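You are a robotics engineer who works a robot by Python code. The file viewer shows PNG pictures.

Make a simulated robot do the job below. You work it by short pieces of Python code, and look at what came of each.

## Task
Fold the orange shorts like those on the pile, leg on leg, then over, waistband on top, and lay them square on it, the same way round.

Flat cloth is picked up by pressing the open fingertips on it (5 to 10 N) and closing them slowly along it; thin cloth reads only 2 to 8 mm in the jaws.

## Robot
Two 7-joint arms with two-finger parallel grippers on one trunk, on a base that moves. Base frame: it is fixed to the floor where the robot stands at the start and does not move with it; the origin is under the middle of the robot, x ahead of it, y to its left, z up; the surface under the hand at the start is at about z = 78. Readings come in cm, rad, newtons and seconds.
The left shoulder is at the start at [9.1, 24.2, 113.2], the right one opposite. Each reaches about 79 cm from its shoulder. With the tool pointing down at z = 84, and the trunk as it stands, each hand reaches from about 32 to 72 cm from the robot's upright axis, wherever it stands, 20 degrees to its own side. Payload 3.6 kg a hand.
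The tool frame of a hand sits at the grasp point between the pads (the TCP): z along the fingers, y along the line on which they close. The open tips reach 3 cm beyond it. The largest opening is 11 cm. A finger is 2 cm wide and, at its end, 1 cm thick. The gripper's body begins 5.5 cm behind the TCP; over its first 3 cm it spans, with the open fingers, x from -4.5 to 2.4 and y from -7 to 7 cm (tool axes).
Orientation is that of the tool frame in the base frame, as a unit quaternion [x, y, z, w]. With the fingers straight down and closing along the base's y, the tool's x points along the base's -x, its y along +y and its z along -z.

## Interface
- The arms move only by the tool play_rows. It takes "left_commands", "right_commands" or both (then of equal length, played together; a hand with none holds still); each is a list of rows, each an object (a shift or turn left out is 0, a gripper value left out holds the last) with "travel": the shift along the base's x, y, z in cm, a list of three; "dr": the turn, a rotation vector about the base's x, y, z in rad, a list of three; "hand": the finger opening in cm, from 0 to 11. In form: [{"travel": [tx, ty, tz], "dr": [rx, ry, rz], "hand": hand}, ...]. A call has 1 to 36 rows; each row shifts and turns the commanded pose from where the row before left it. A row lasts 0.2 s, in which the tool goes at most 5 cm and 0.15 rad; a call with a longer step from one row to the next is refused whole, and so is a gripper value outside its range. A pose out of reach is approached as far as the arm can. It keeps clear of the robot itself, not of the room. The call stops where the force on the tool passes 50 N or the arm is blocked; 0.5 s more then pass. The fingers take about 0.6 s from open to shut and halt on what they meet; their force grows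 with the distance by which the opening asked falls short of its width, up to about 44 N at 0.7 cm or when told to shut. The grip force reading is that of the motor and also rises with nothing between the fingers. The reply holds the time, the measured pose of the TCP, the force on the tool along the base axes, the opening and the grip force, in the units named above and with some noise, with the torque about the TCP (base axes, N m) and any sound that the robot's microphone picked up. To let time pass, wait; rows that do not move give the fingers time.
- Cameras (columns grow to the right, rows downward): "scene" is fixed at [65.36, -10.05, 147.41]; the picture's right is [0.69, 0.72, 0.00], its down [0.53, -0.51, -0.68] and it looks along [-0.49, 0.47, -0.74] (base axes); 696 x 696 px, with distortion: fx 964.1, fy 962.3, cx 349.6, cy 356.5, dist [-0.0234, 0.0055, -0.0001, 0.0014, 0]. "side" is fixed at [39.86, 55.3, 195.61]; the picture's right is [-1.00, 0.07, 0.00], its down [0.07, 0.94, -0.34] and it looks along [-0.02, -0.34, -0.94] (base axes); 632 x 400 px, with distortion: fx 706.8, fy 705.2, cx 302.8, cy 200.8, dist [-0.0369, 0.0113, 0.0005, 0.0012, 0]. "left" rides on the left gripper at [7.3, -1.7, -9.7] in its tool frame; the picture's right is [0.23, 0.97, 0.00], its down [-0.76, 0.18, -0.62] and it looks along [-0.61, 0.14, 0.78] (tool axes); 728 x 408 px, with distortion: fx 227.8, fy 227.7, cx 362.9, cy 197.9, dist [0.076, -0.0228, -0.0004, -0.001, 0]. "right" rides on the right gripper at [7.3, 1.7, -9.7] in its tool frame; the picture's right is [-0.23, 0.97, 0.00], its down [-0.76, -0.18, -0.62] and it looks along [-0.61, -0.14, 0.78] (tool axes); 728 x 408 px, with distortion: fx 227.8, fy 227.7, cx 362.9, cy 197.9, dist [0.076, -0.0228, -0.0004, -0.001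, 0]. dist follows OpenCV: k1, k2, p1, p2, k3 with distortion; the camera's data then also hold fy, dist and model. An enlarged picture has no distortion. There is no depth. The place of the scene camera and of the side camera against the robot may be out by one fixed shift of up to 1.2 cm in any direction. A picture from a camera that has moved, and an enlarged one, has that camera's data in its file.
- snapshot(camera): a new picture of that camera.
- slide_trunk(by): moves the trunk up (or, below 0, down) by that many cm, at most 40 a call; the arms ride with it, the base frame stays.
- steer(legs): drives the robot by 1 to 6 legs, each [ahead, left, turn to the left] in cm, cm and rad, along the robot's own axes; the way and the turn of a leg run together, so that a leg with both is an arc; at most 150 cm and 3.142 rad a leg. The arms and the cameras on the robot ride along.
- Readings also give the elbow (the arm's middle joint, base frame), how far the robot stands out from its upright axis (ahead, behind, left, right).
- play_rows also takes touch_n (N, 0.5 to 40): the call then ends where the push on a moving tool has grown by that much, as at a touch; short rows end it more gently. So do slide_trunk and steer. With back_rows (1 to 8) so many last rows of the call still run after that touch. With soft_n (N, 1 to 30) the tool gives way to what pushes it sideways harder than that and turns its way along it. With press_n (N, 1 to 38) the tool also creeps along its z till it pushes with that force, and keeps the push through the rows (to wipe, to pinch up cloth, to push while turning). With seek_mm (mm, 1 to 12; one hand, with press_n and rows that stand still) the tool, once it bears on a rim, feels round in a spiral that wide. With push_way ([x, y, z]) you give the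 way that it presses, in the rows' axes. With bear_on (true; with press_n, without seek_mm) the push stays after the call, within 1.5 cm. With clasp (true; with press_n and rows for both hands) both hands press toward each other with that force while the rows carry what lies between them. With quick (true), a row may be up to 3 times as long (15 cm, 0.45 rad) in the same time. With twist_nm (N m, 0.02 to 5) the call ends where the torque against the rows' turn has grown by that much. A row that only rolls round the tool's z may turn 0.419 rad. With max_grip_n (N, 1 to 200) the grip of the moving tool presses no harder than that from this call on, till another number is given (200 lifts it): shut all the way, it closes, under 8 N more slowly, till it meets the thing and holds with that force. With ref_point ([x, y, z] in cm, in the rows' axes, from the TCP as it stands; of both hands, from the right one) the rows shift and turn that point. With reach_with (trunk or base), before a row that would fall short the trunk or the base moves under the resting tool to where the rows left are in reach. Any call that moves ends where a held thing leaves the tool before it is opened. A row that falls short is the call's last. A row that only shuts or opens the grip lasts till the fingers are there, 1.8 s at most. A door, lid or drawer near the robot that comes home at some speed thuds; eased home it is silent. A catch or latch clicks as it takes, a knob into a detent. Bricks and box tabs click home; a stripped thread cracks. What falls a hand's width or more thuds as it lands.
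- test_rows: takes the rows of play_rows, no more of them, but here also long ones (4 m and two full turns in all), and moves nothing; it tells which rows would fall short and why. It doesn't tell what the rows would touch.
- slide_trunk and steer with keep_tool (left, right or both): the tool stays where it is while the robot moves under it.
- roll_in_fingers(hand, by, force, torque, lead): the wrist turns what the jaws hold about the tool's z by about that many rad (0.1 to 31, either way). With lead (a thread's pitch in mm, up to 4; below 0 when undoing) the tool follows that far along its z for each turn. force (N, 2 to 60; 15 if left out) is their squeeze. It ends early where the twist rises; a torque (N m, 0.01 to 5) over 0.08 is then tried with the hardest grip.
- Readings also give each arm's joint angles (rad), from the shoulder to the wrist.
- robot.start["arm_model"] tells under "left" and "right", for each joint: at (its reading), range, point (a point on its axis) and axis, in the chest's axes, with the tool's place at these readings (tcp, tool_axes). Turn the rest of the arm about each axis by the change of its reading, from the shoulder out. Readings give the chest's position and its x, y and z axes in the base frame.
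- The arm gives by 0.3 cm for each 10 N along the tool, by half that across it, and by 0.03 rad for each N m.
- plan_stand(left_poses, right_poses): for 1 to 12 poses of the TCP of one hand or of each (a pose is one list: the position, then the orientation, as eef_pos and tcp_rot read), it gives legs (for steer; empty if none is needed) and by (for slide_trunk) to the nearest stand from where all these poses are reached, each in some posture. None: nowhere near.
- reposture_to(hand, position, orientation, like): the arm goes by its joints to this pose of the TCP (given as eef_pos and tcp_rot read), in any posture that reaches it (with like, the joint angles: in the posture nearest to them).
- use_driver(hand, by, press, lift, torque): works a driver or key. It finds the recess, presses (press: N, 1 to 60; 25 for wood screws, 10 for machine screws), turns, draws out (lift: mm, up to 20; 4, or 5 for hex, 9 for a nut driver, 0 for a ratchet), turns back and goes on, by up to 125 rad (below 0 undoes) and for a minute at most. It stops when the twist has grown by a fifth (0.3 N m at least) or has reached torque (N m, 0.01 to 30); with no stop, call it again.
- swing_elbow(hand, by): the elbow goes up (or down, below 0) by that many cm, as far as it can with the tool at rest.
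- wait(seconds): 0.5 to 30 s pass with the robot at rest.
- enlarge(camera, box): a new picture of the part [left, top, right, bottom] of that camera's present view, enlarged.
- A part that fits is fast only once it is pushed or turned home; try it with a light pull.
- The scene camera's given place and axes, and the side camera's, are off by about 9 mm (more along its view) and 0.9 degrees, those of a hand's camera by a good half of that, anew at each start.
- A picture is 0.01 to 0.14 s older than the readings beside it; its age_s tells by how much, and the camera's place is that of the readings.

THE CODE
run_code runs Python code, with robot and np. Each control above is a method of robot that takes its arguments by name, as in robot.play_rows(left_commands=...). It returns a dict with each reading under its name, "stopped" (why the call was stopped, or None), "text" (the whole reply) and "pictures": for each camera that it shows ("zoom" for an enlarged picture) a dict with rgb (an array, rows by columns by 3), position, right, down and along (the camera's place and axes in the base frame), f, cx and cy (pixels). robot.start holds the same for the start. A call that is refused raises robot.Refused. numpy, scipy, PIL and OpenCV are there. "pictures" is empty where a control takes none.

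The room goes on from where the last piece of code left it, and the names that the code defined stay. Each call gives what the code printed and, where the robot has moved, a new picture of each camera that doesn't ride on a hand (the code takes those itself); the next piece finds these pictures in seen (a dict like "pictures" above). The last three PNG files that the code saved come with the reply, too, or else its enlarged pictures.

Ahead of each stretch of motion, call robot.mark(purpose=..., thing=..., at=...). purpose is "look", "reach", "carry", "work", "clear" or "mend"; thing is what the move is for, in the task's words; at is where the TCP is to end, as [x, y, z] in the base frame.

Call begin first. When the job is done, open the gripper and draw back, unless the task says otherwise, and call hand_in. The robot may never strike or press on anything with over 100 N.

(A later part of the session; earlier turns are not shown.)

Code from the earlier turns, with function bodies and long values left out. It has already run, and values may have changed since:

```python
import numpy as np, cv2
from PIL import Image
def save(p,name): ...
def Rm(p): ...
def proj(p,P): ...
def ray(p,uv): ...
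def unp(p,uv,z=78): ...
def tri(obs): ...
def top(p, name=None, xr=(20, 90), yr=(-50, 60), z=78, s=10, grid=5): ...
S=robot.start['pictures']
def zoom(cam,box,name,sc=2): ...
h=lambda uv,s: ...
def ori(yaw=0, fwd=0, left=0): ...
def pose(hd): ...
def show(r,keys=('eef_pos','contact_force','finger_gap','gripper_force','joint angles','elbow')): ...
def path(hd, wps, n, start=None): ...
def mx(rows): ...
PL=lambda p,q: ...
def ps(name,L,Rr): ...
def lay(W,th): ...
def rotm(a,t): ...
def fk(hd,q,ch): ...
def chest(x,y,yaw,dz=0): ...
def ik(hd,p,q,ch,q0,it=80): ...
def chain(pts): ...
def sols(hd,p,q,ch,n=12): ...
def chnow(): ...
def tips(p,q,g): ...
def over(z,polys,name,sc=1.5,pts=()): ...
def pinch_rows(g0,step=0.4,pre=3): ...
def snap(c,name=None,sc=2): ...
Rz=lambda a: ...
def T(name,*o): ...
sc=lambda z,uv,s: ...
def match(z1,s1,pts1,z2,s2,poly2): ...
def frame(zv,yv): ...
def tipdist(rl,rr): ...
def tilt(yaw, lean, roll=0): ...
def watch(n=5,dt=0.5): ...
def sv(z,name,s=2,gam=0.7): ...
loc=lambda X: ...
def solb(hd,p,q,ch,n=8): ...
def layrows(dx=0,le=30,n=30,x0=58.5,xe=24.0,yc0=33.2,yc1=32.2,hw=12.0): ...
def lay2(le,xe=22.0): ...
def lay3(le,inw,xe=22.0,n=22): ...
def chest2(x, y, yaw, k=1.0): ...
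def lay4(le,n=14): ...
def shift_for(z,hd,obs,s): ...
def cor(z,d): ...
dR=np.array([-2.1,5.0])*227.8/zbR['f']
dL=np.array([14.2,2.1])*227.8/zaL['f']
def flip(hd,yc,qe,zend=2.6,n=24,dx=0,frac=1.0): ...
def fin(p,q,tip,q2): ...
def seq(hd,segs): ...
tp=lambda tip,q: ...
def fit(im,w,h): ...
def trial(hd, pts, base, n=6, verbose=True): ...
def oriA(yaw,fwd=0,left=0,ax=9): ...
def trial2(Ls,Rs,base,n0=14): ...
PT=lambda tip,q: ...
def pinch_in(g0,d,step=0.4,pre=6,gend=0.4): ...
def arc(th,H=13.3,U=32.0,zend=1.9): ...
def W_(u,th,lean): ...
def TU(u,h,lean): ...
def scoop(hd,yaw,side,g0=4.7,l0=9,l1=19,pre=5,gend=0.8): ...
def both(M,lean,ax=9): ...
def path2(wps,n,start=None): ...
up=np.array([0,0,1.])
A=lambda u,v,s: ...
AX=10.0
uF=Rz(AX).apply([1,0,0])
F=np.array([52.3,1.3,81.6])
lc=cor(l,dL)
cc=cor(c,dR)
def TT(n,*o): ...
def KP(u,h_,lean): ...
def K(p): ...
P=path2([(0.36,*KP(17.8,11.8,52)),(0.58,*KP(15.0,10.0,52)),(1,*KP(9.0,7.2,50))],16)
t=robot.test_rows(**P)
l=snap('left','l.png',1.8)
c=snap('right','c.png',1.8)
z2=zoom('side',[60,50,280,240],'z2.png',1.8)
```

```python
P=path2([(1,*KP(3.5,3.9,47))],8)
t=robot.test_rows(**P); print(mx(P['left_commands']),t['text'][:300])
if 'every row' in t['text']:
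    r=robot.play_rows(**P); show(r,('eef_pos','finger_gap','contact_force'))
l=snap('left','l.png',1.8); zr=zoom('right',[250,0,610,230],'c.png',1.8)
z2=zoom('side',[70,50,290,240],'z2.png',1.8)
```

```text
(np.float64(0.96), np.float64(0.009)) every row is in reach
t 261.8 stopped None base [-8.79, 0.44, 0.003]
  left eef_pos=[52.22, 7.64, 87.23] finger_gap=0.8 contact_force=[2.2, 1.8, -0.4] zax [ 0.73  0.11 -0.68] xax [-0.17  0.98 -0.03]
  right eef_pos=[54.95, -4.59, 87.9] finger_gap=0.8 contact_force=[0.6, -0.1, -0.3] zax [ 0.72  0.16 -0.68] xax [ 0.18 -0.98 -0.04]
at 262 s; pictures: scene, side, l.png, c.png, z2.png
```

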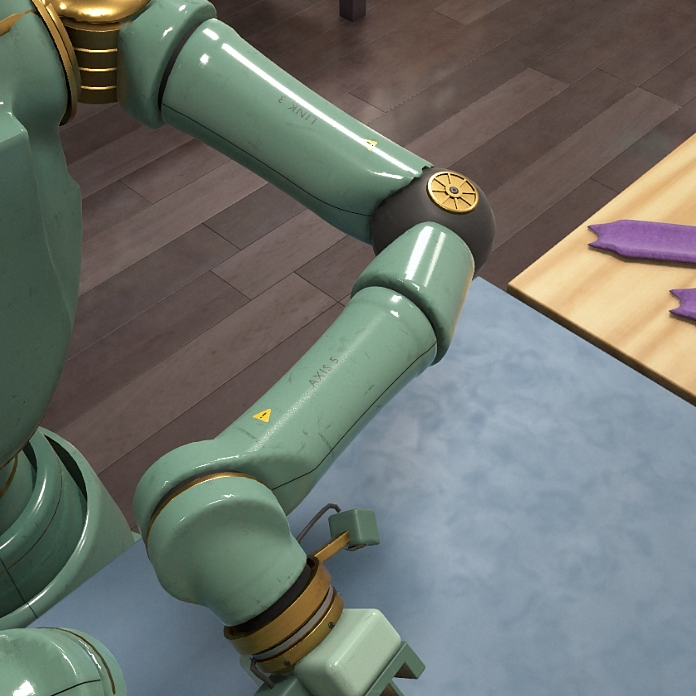

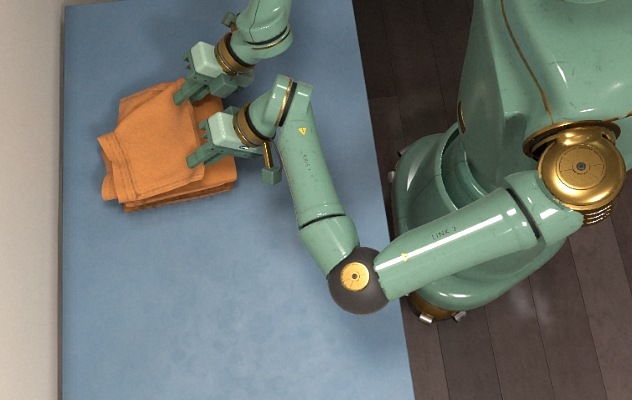

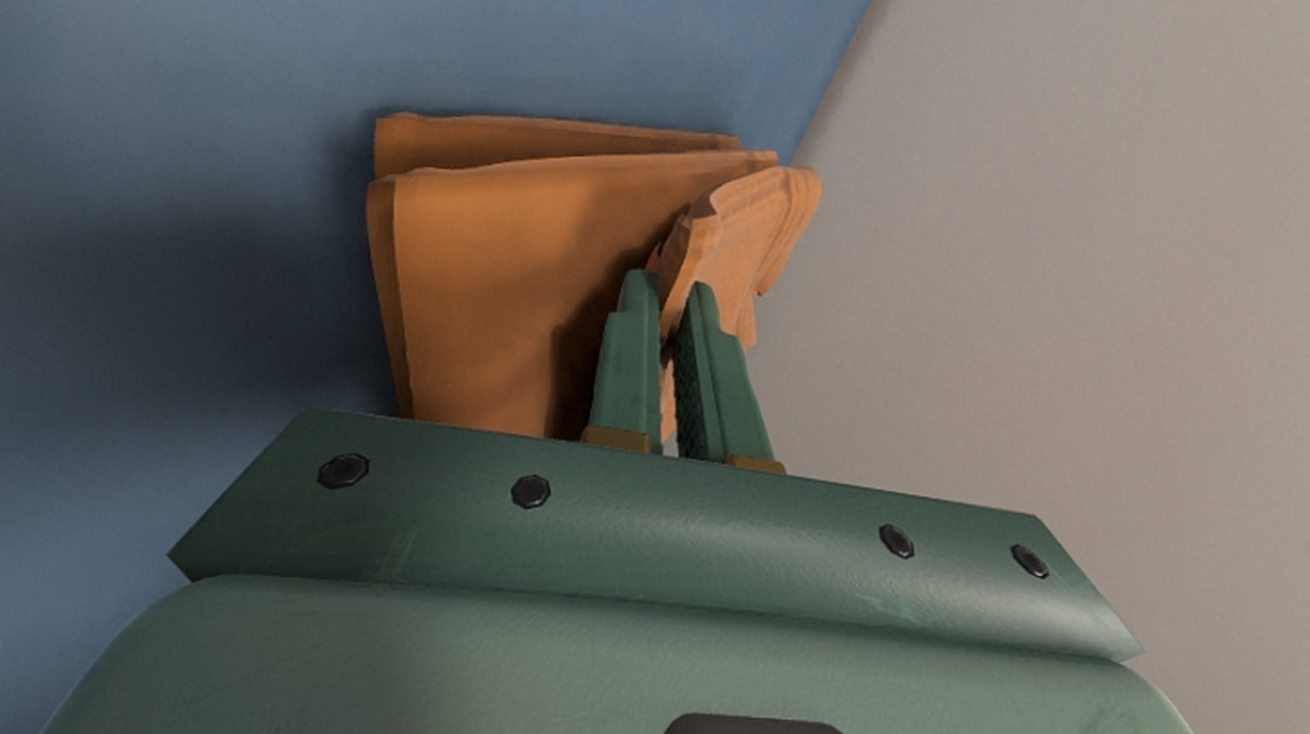

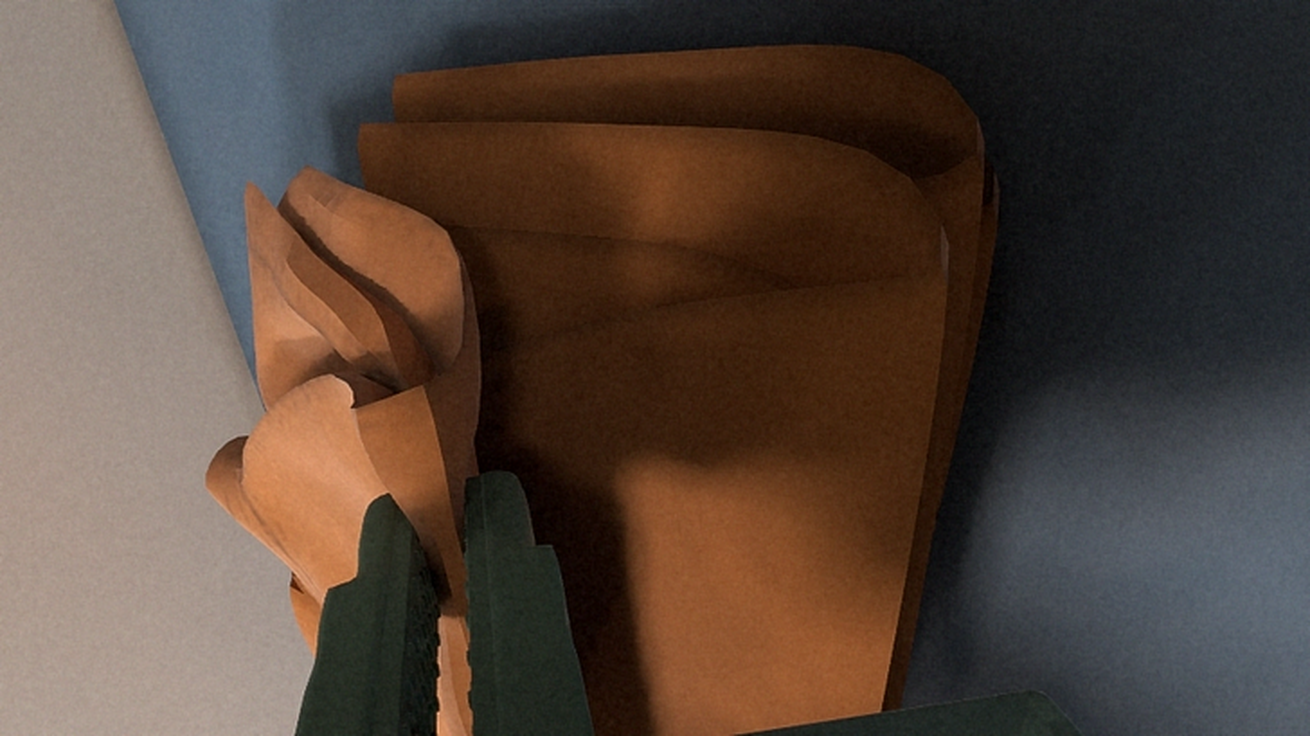

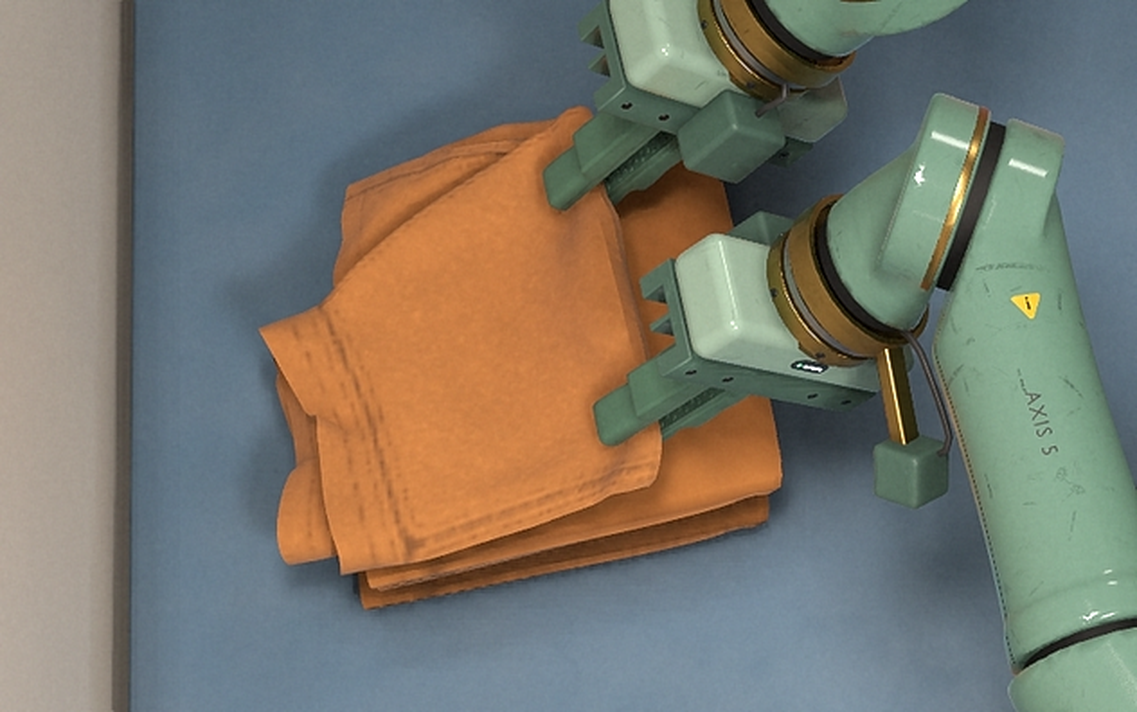

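```python
pileP=np.array([[67.4,13.4,81.6],[69.3,0.3,81.6],[51,-9,81.6],[48.1,9.8,81.6]])
def topc(p,name,z,xr=(42,76),yr=(-16,20),s=26):
    im=top(p,None,xr=xr,yr=yr,z=z,s=s,grid=2)
    if name: Image.fromarray(im).save(name)
    return im
a0=topc(S['side'],None,81.3); a1=topc(z2,None,82.8)
Image.fromarray(np.hstack([a0,a1])).resize((1650,779)).save('t1.png')
lc=cor(l,dL)
for n,px in dict(flL=(397,178),flL2=(368,183),wl=(776,152)).items(): print(n,[np.round(unp(lc,A(*px,1.8),z),1) for z in (80.3,81.1)])
for n,px in dict(fr=(945,278),fr2=(884,705)).items(): print(n,[np.round(unp(zr,A(*px,1.8),z),1) for z in (81,81.7)])
```

```text
flL [array([47.9,  9.3, 80.3]), array([47.5,  9.6, 81.1])]
flL2 [array([47.2,  9.1, 80.3]), array([46.9,  9.4, 81.1])]
wl [array([67.1, 13.3, 80.3]), array([65.5, 13.3, 81.1])]
fr [array([51.4, -8.2, 81. ]), array([51.2, -8.5, 81.7])]
fr2 [array([49.8,  0.4, 81. ]), array([49.7, -0.5, 81.7])]
at 262 s; pictures: t1.png
```

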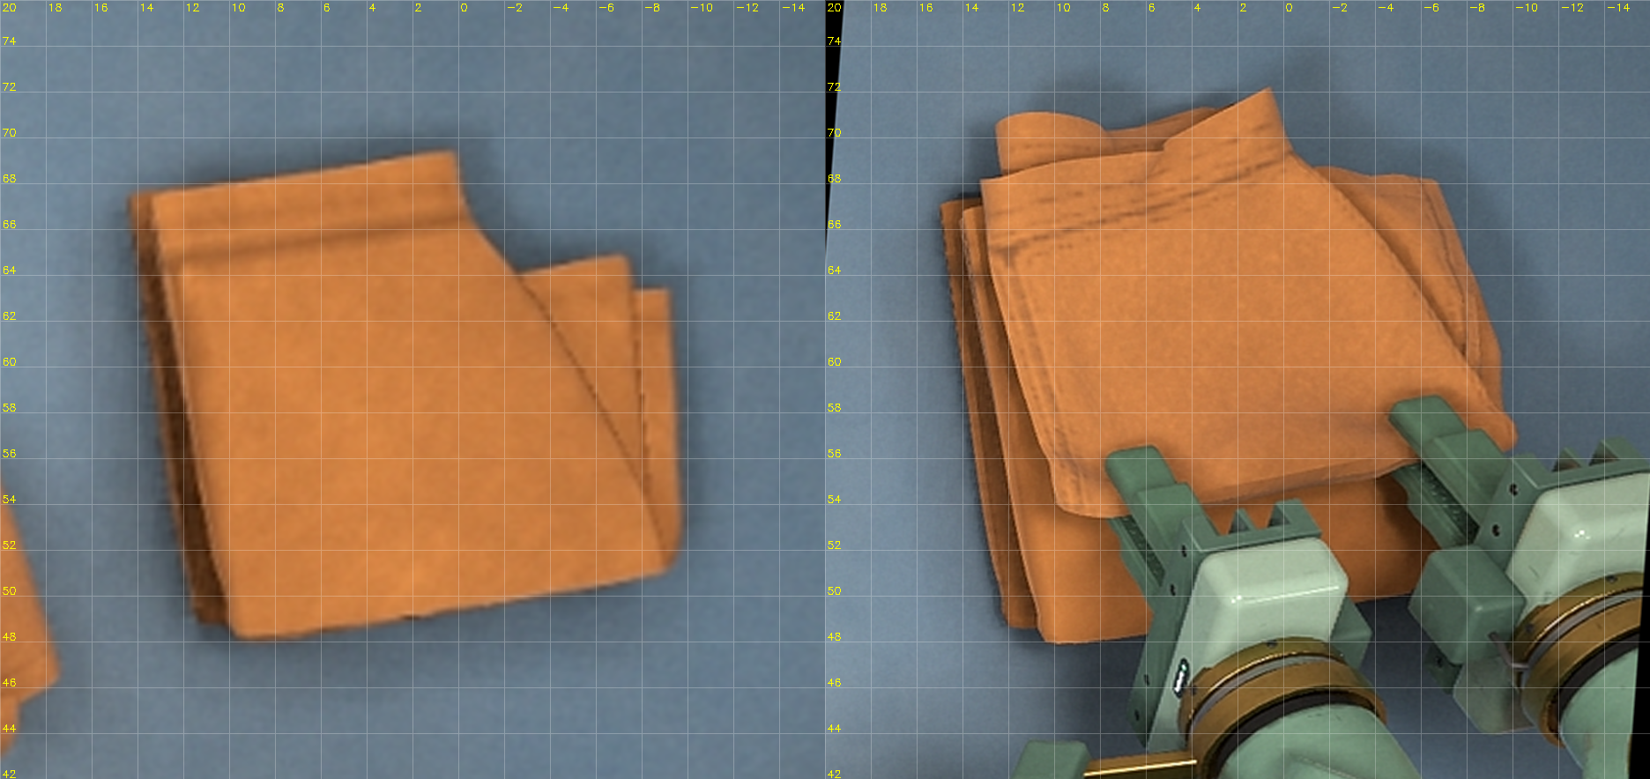

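```python
vF=np.array([-uF[1],uF[0],0])
Ff=F-vF*0.25
P=path2([(1,Ff+up*1.2,45,AX)],7)
t=robot.test_rows(**P); print(mx(P['left_commands']),t['text'][:300])
if 'every row' in t['text']:
    r=robot.play_rows(**P,touch_n=4); show(r,('eef_pos','finger_gap','contact_force','joint angles'))
l=snap('left','l.png',1.8); zr=zoom('right',[200,20,560,250],'c.png',1.8)
z2=zoom('side',[80,50,300,240],'z2.png',1.8)
Image.fromarray(np.hstack([a0,topc(z2,None,82.6)])).resize((1650,779)).save('z2.png')
```

```text
(np.float64(0.78), np.float64(0.007)) every row is in reach
t 264.2 stopped stopped in row 7 (left hand): the force on the tool changed by as much as was asked; the commanded pose now lies on the row's line, as far along as the tool got base [-8.8, 0.44, 0.003]
  left eef_pos=[49.45, 6.87, 85.12] finger_gap=0.8 contact_force=[1.8, 2.2, 1.1] joint angles=[1.415, 0.379, -1.506, 1.827, 1.031, -1.929, 0.67] zax [ 0.71  0.1  -0.7 ] xax [-0.18  0.98 -0.03]
  right eef_pos=[52.22, -5.24, 85.99] finger_gap=0.8 contact_force=[0.8, 0.4, 3.2] joint angles=[1.782, 0.417, -1.901, 1.785, -2.866, 1.255, 2.813] zax [ 0.7   0.15 -0.7 ] xax [ 0.17 -0.98 -0.03]
at 264 s; pictures: scene, side, l.png, c.png, z2.png
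```

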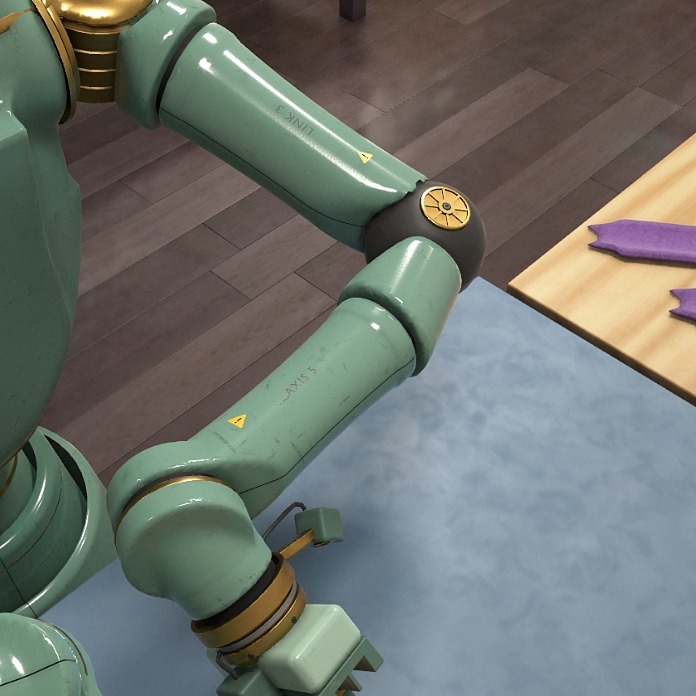

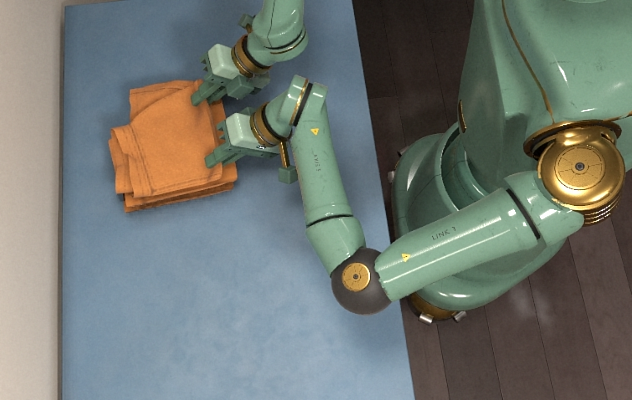

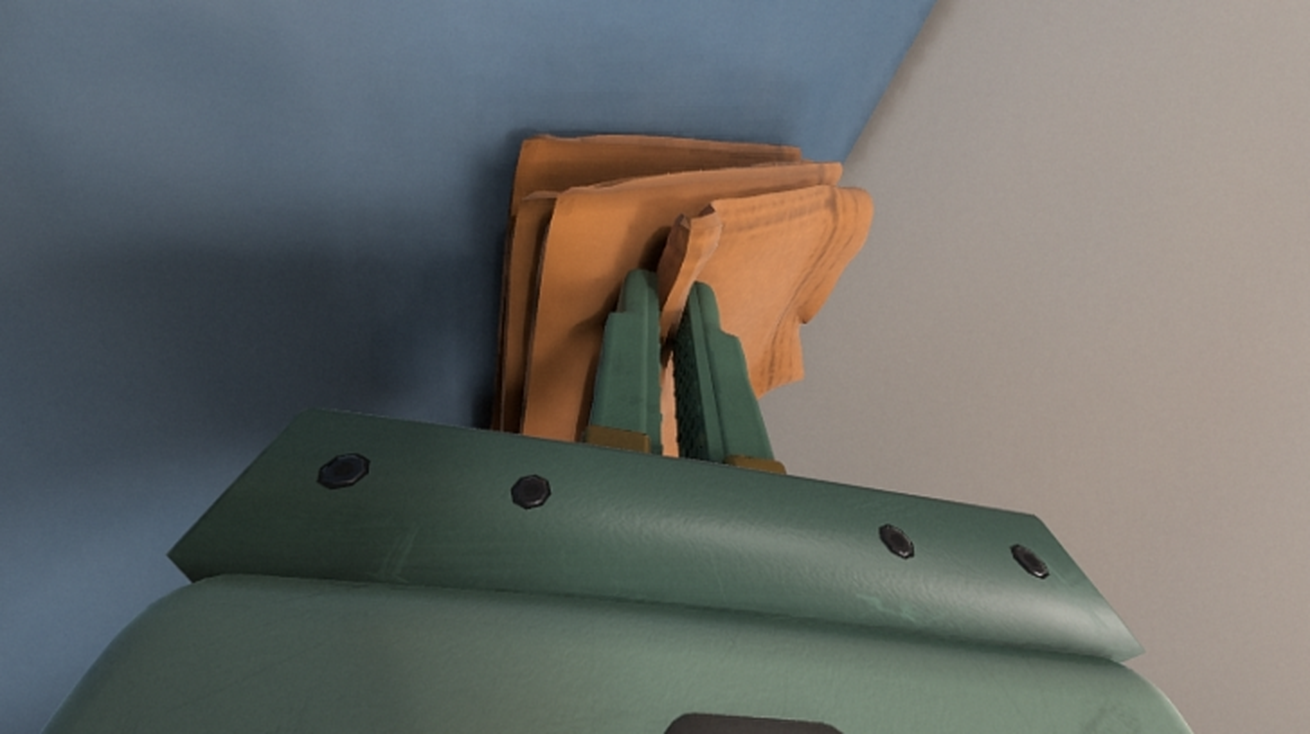

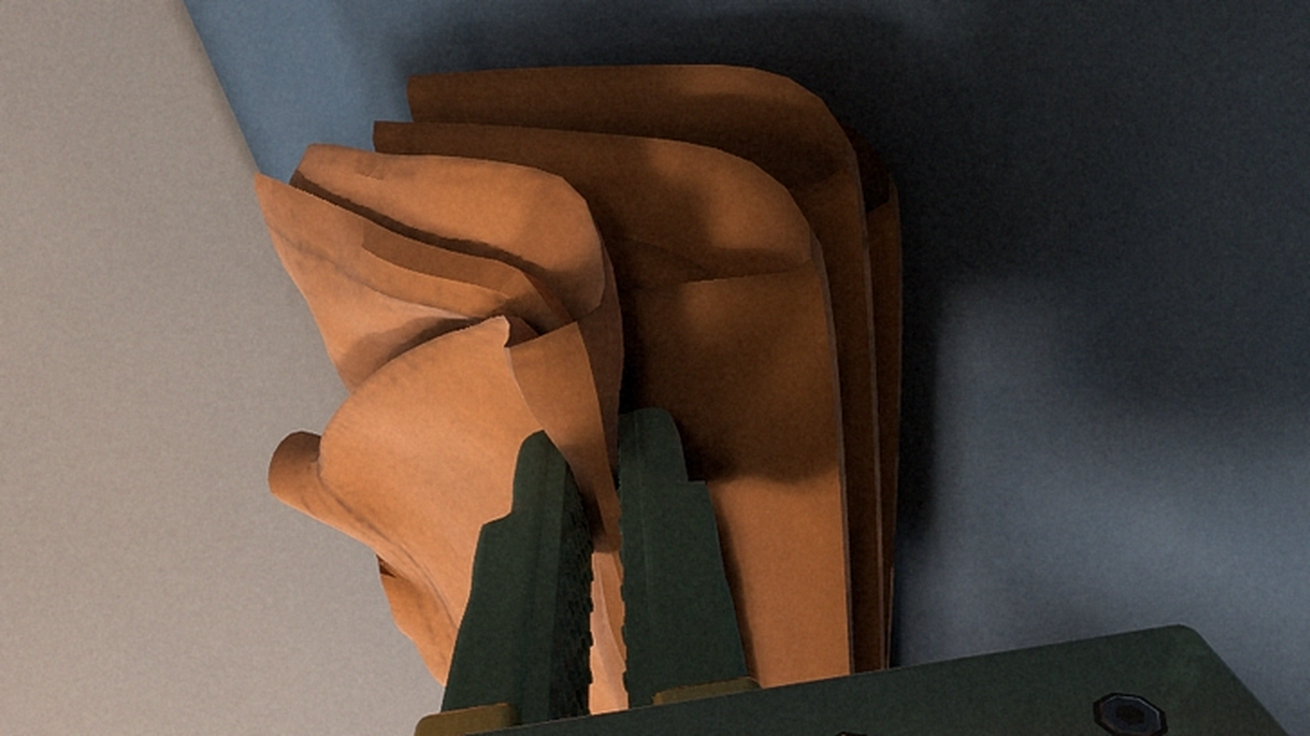

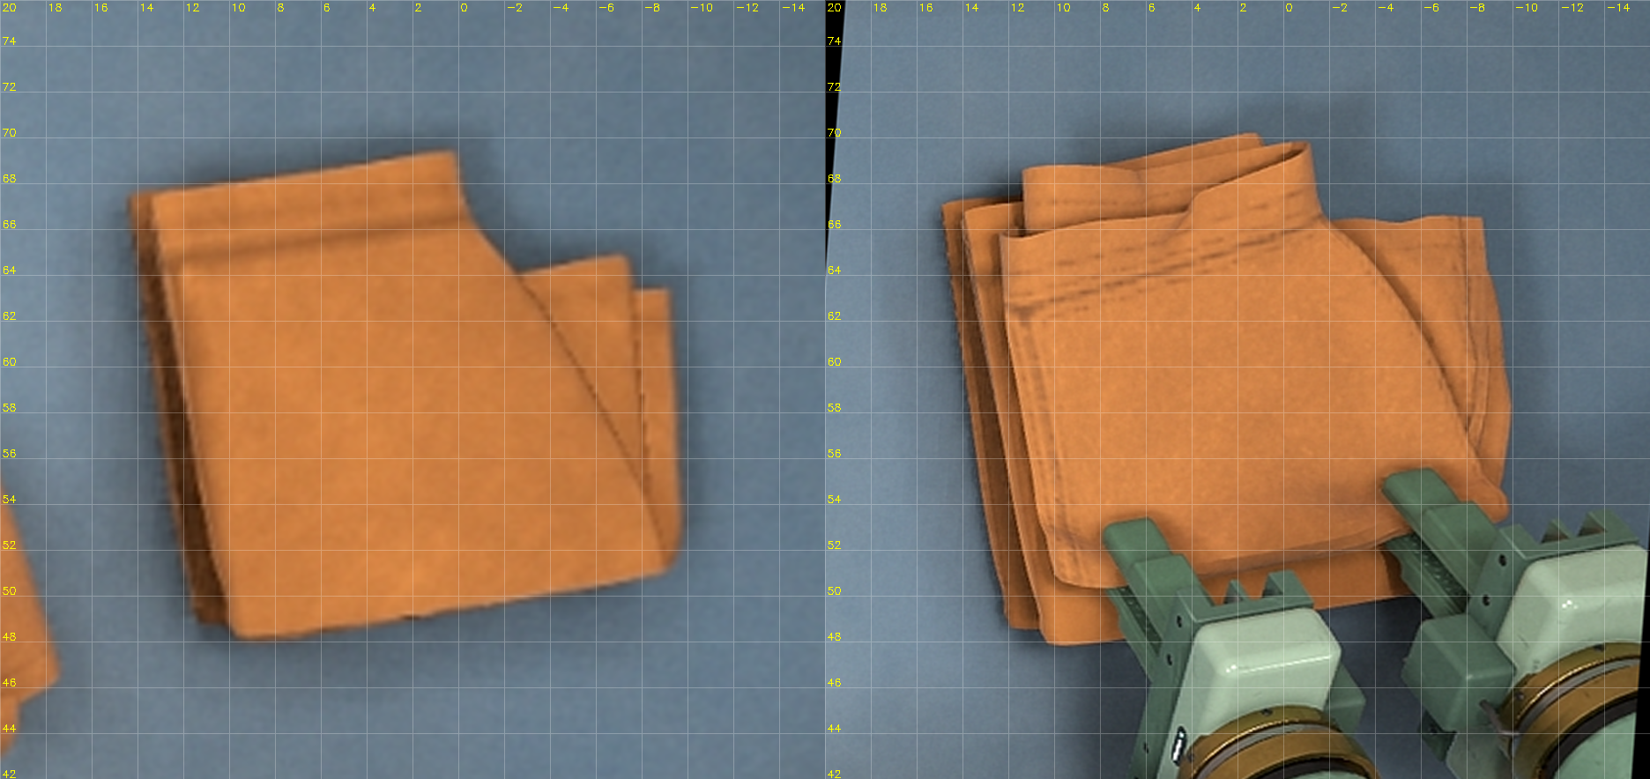

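```python
AX2=11.5; u2=Rz(AX2).apply([1,0,0])
Mf=Ff-uF*0.6+up*2.15
P=path2([(1,Mf,40,AX2)],5)
t=robot.test_rows(**P); print(mx(P['left_commands']),t['text'][:300])
if 'every row' in t['text']:
    r=robot.play_rows(**P); show(r,('eef_pos','finger_gap','contact_force','joint angles'))
z2=zoom('side',[80,50,300,240],'z2.png',1.8)
Image.fromarray(np.hstack([a0,topc(z2,None,83.0)])).resize((1650,779)).save('z2.png')
cl=u2*np.cos(np.radians(40))+up*np.sin(np.radians(40))
M1=Mf+cl*1.2
P1=path2([(1,M1,40,AX2)],4)
P2=path2([(0.45,M1-u2*3.5+up*0.3,36,AX2),(1,M1-u2*8+up*5,22,AX2)],10,start=(M1,40,AX2))
PP={k:[dict(x,hand=float(np.interp(i,[-1,3],[0.8,3.2]))) for i,x in enumerate(P1[k]+P2[k])] for k in P1}
t=robot.test_rows(**PP); print(mx(PP['left_commands']),t['text'][:300])
```

```text
(np.float64(0.32), np.float64(0.025)) every row is in reach
t 266.4 stopped None base [-8.79, 0.44, 0.003]
  left eef_pos=[48.33, 6.64, 85.57] finger_gap=0.78 contact_force=[2.4, 0.9, 0.4] joint angles=[1.428, 0.374, -1.461, 1.833, 1.19, -1.986, 0.686] zax [ 0.63  0.1  -0.77] xax [-0.2   0.98 -0.04]
  right eef_pos=[51.49, -5.59, 86.36] finger_gap=0.8 contact_force=[1.3, 0.3, 2.4] joint angles=[1.81, 0.435, -1.876, 1.78, -2.683, 1.234, 2.69] zax [ 0.62  0.15 -0.77] xax [ 0.2  -0.98 -0.04]
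(np.float64(1.41), np.float64(0.055)) every row is in reach
at 266 s; pictures: scene, side, z2.png
```

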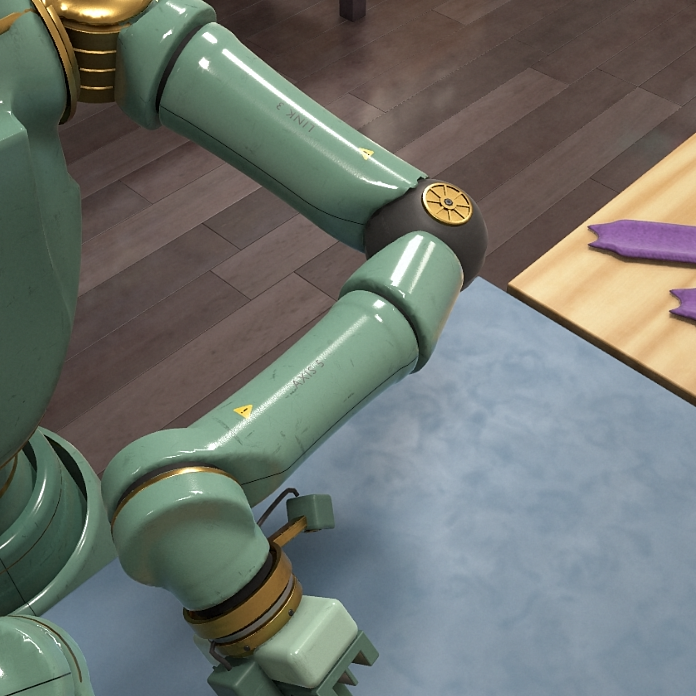

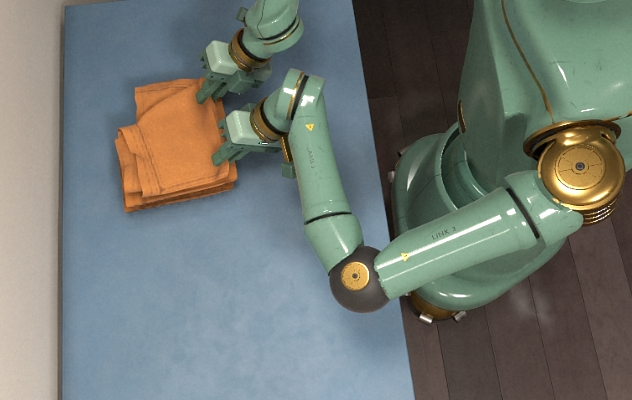

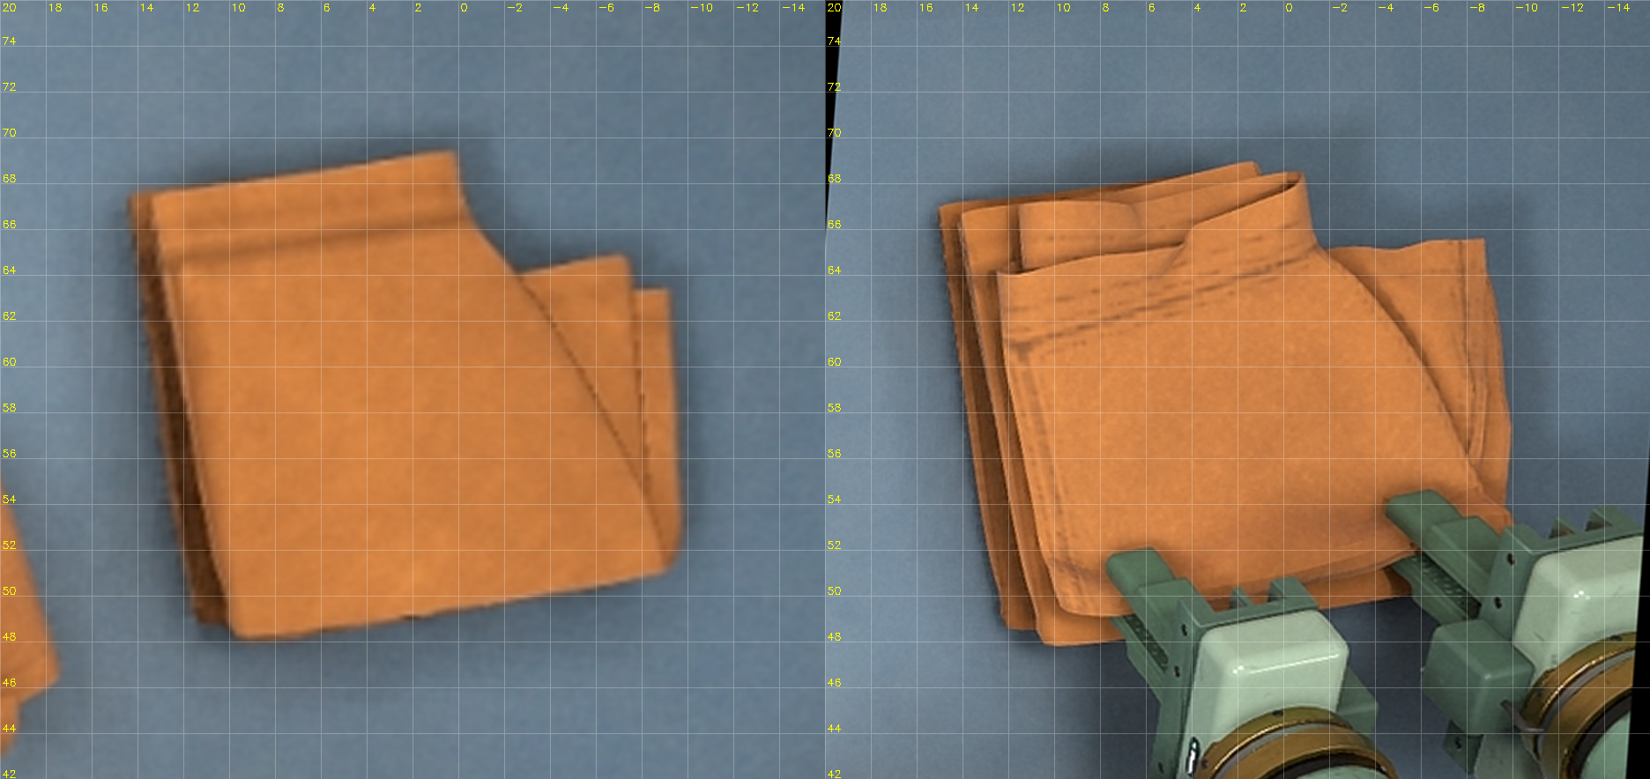

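```python
M1=Mf+cl*1.2+up*0.25
P1=path2([(1,M1,40,AX2)],4)
P2=path2([(0.45,M1-u2*3.5+up*0.3,36,AX2),(1,M1-u2*8+up*5,22,AX2)],10,start=(M1,40,AX2))
PP={k:[dict(x,hand=float(np.interp(i,[-1,3],[0.8,3.2]))) for i,x in enumerate(P1[k]+P2[k])] for k in P1}
robot.mark(purpose='clear',thing='orange shorts (on the pile)',at=[float(a) for a in both(M1-u2*8+up*5,22,AX2)['right'][0]])
r=robot.play_rows(**PP); show(r,('eef_pos','finger_gap','contact_force','joint angles'))
l=snap('left','l.png',1.8); c=snap('right','c.png',1.8)
z2=zoom('side',[80,50,300,240],'z2.png',1.8)
Image.fromarray(np.hstack([a0,topc(z2,None,83.0)])).resize((1650,779)).save('z2.png')
```

```text
t 270.4 stopped None base [-8.79, 0.44, 0.003]
  left eef_pos=[42.23, 5.4, 92.15] finger_gap=3.18 contact_force=[1.3, 1.1, 0.5] joint angles=[1.614, 0.374, -1.382, 1.934, 1.826, -2.192, 0.869] zax [ 0.38  0.04 -0.93] xax [-0.2   0.98 -0.03]
  right eef_pos=[45.28, -6.67, 92.81] finger_gap=3.2 contact_force=[0.2, 0.5, 0.4] joint angles=[1.997, 0.48, -1.796, 1.887, -2.232, 1.456, 2.431] zax [ 0.36  0.1  -0.93] xax [ 0.2  -0.98 -0.03]
at 270 s; pictures: scene, side, l.png, c.png, z2.png
```

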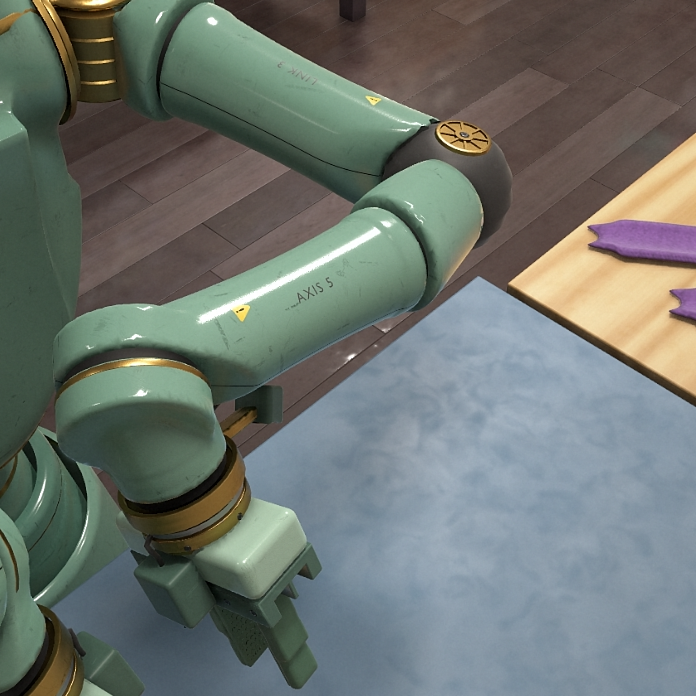

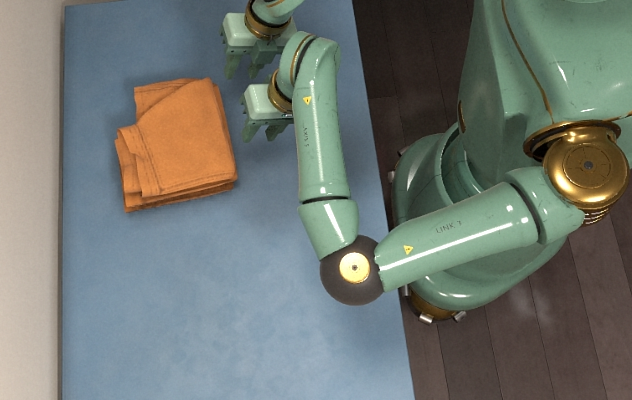

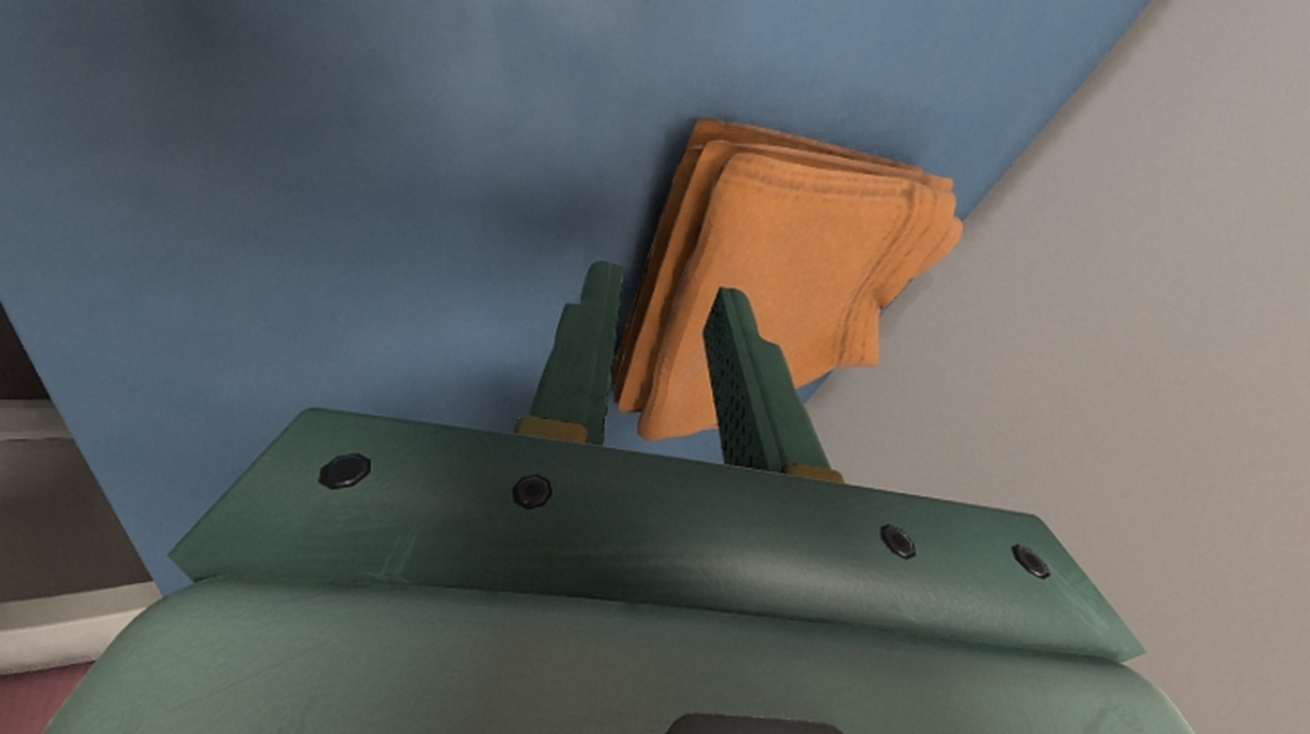

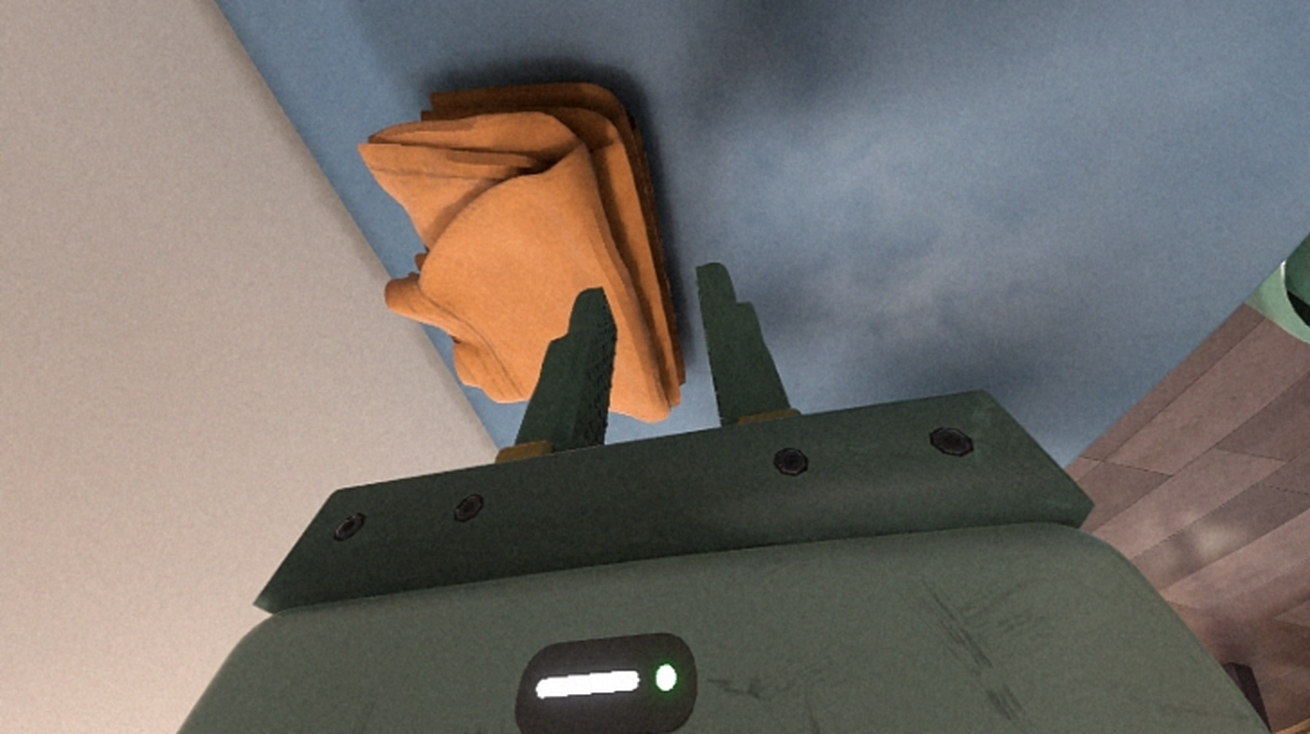

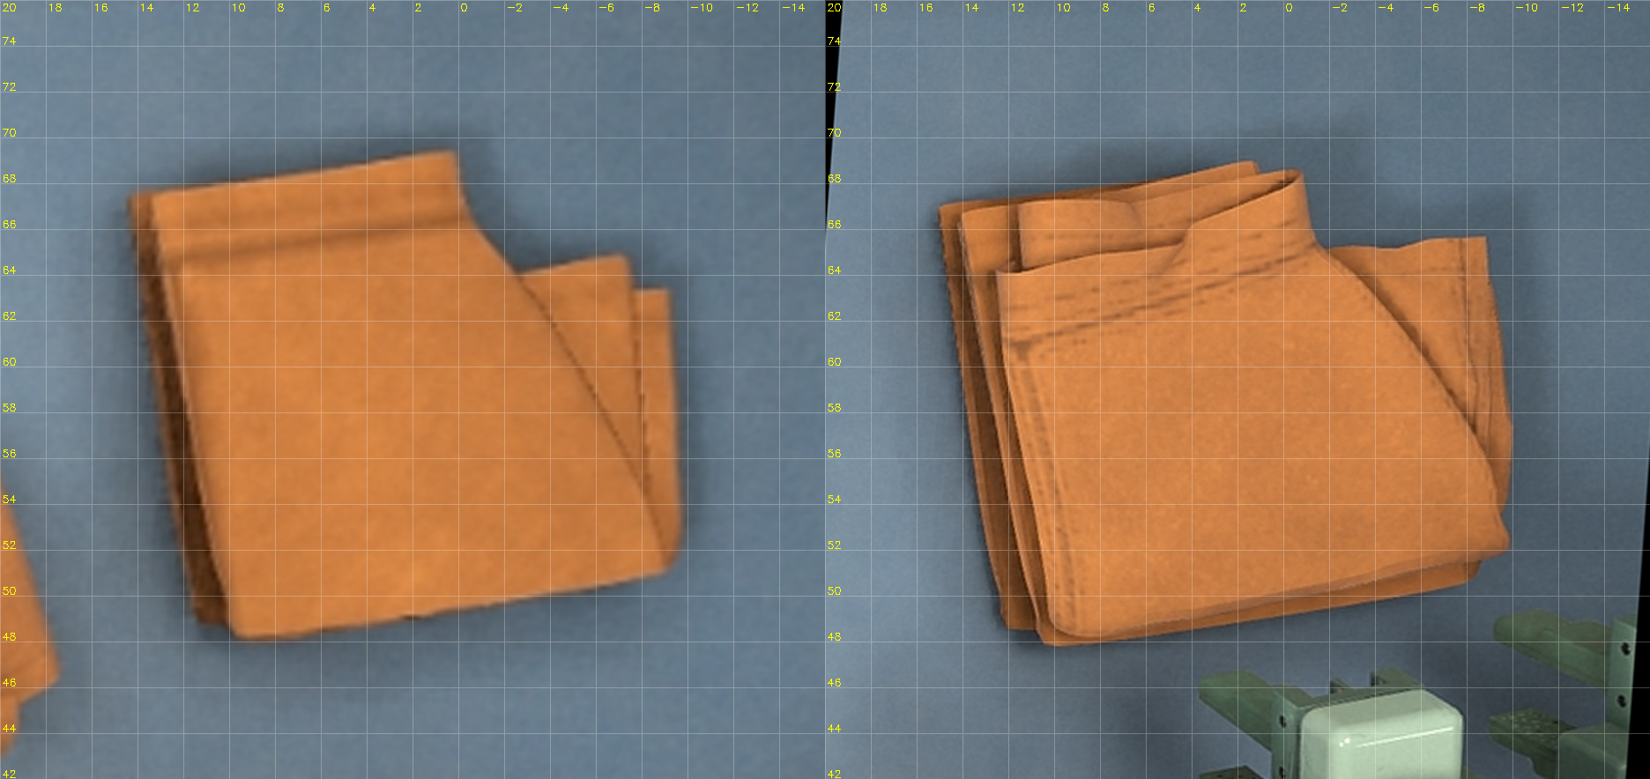

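```python
zl_=zoom('left',[320,45,560,260],'z1.png',2.2)
zr=zoom('right',[190,30,410,245],'z2.png',2.2)
z3=zoom('side',[100,65,250,220],'z3.png',2.2)
print(zl_['rgb'].shape,zr['rgb'].shape,z3['rgb'].shape)
```

```text
(409, 728, 3) (409, 728, 3) (396, 632, 3)
at 270 s; pictures: z1.png, z2.png, z3.png
```

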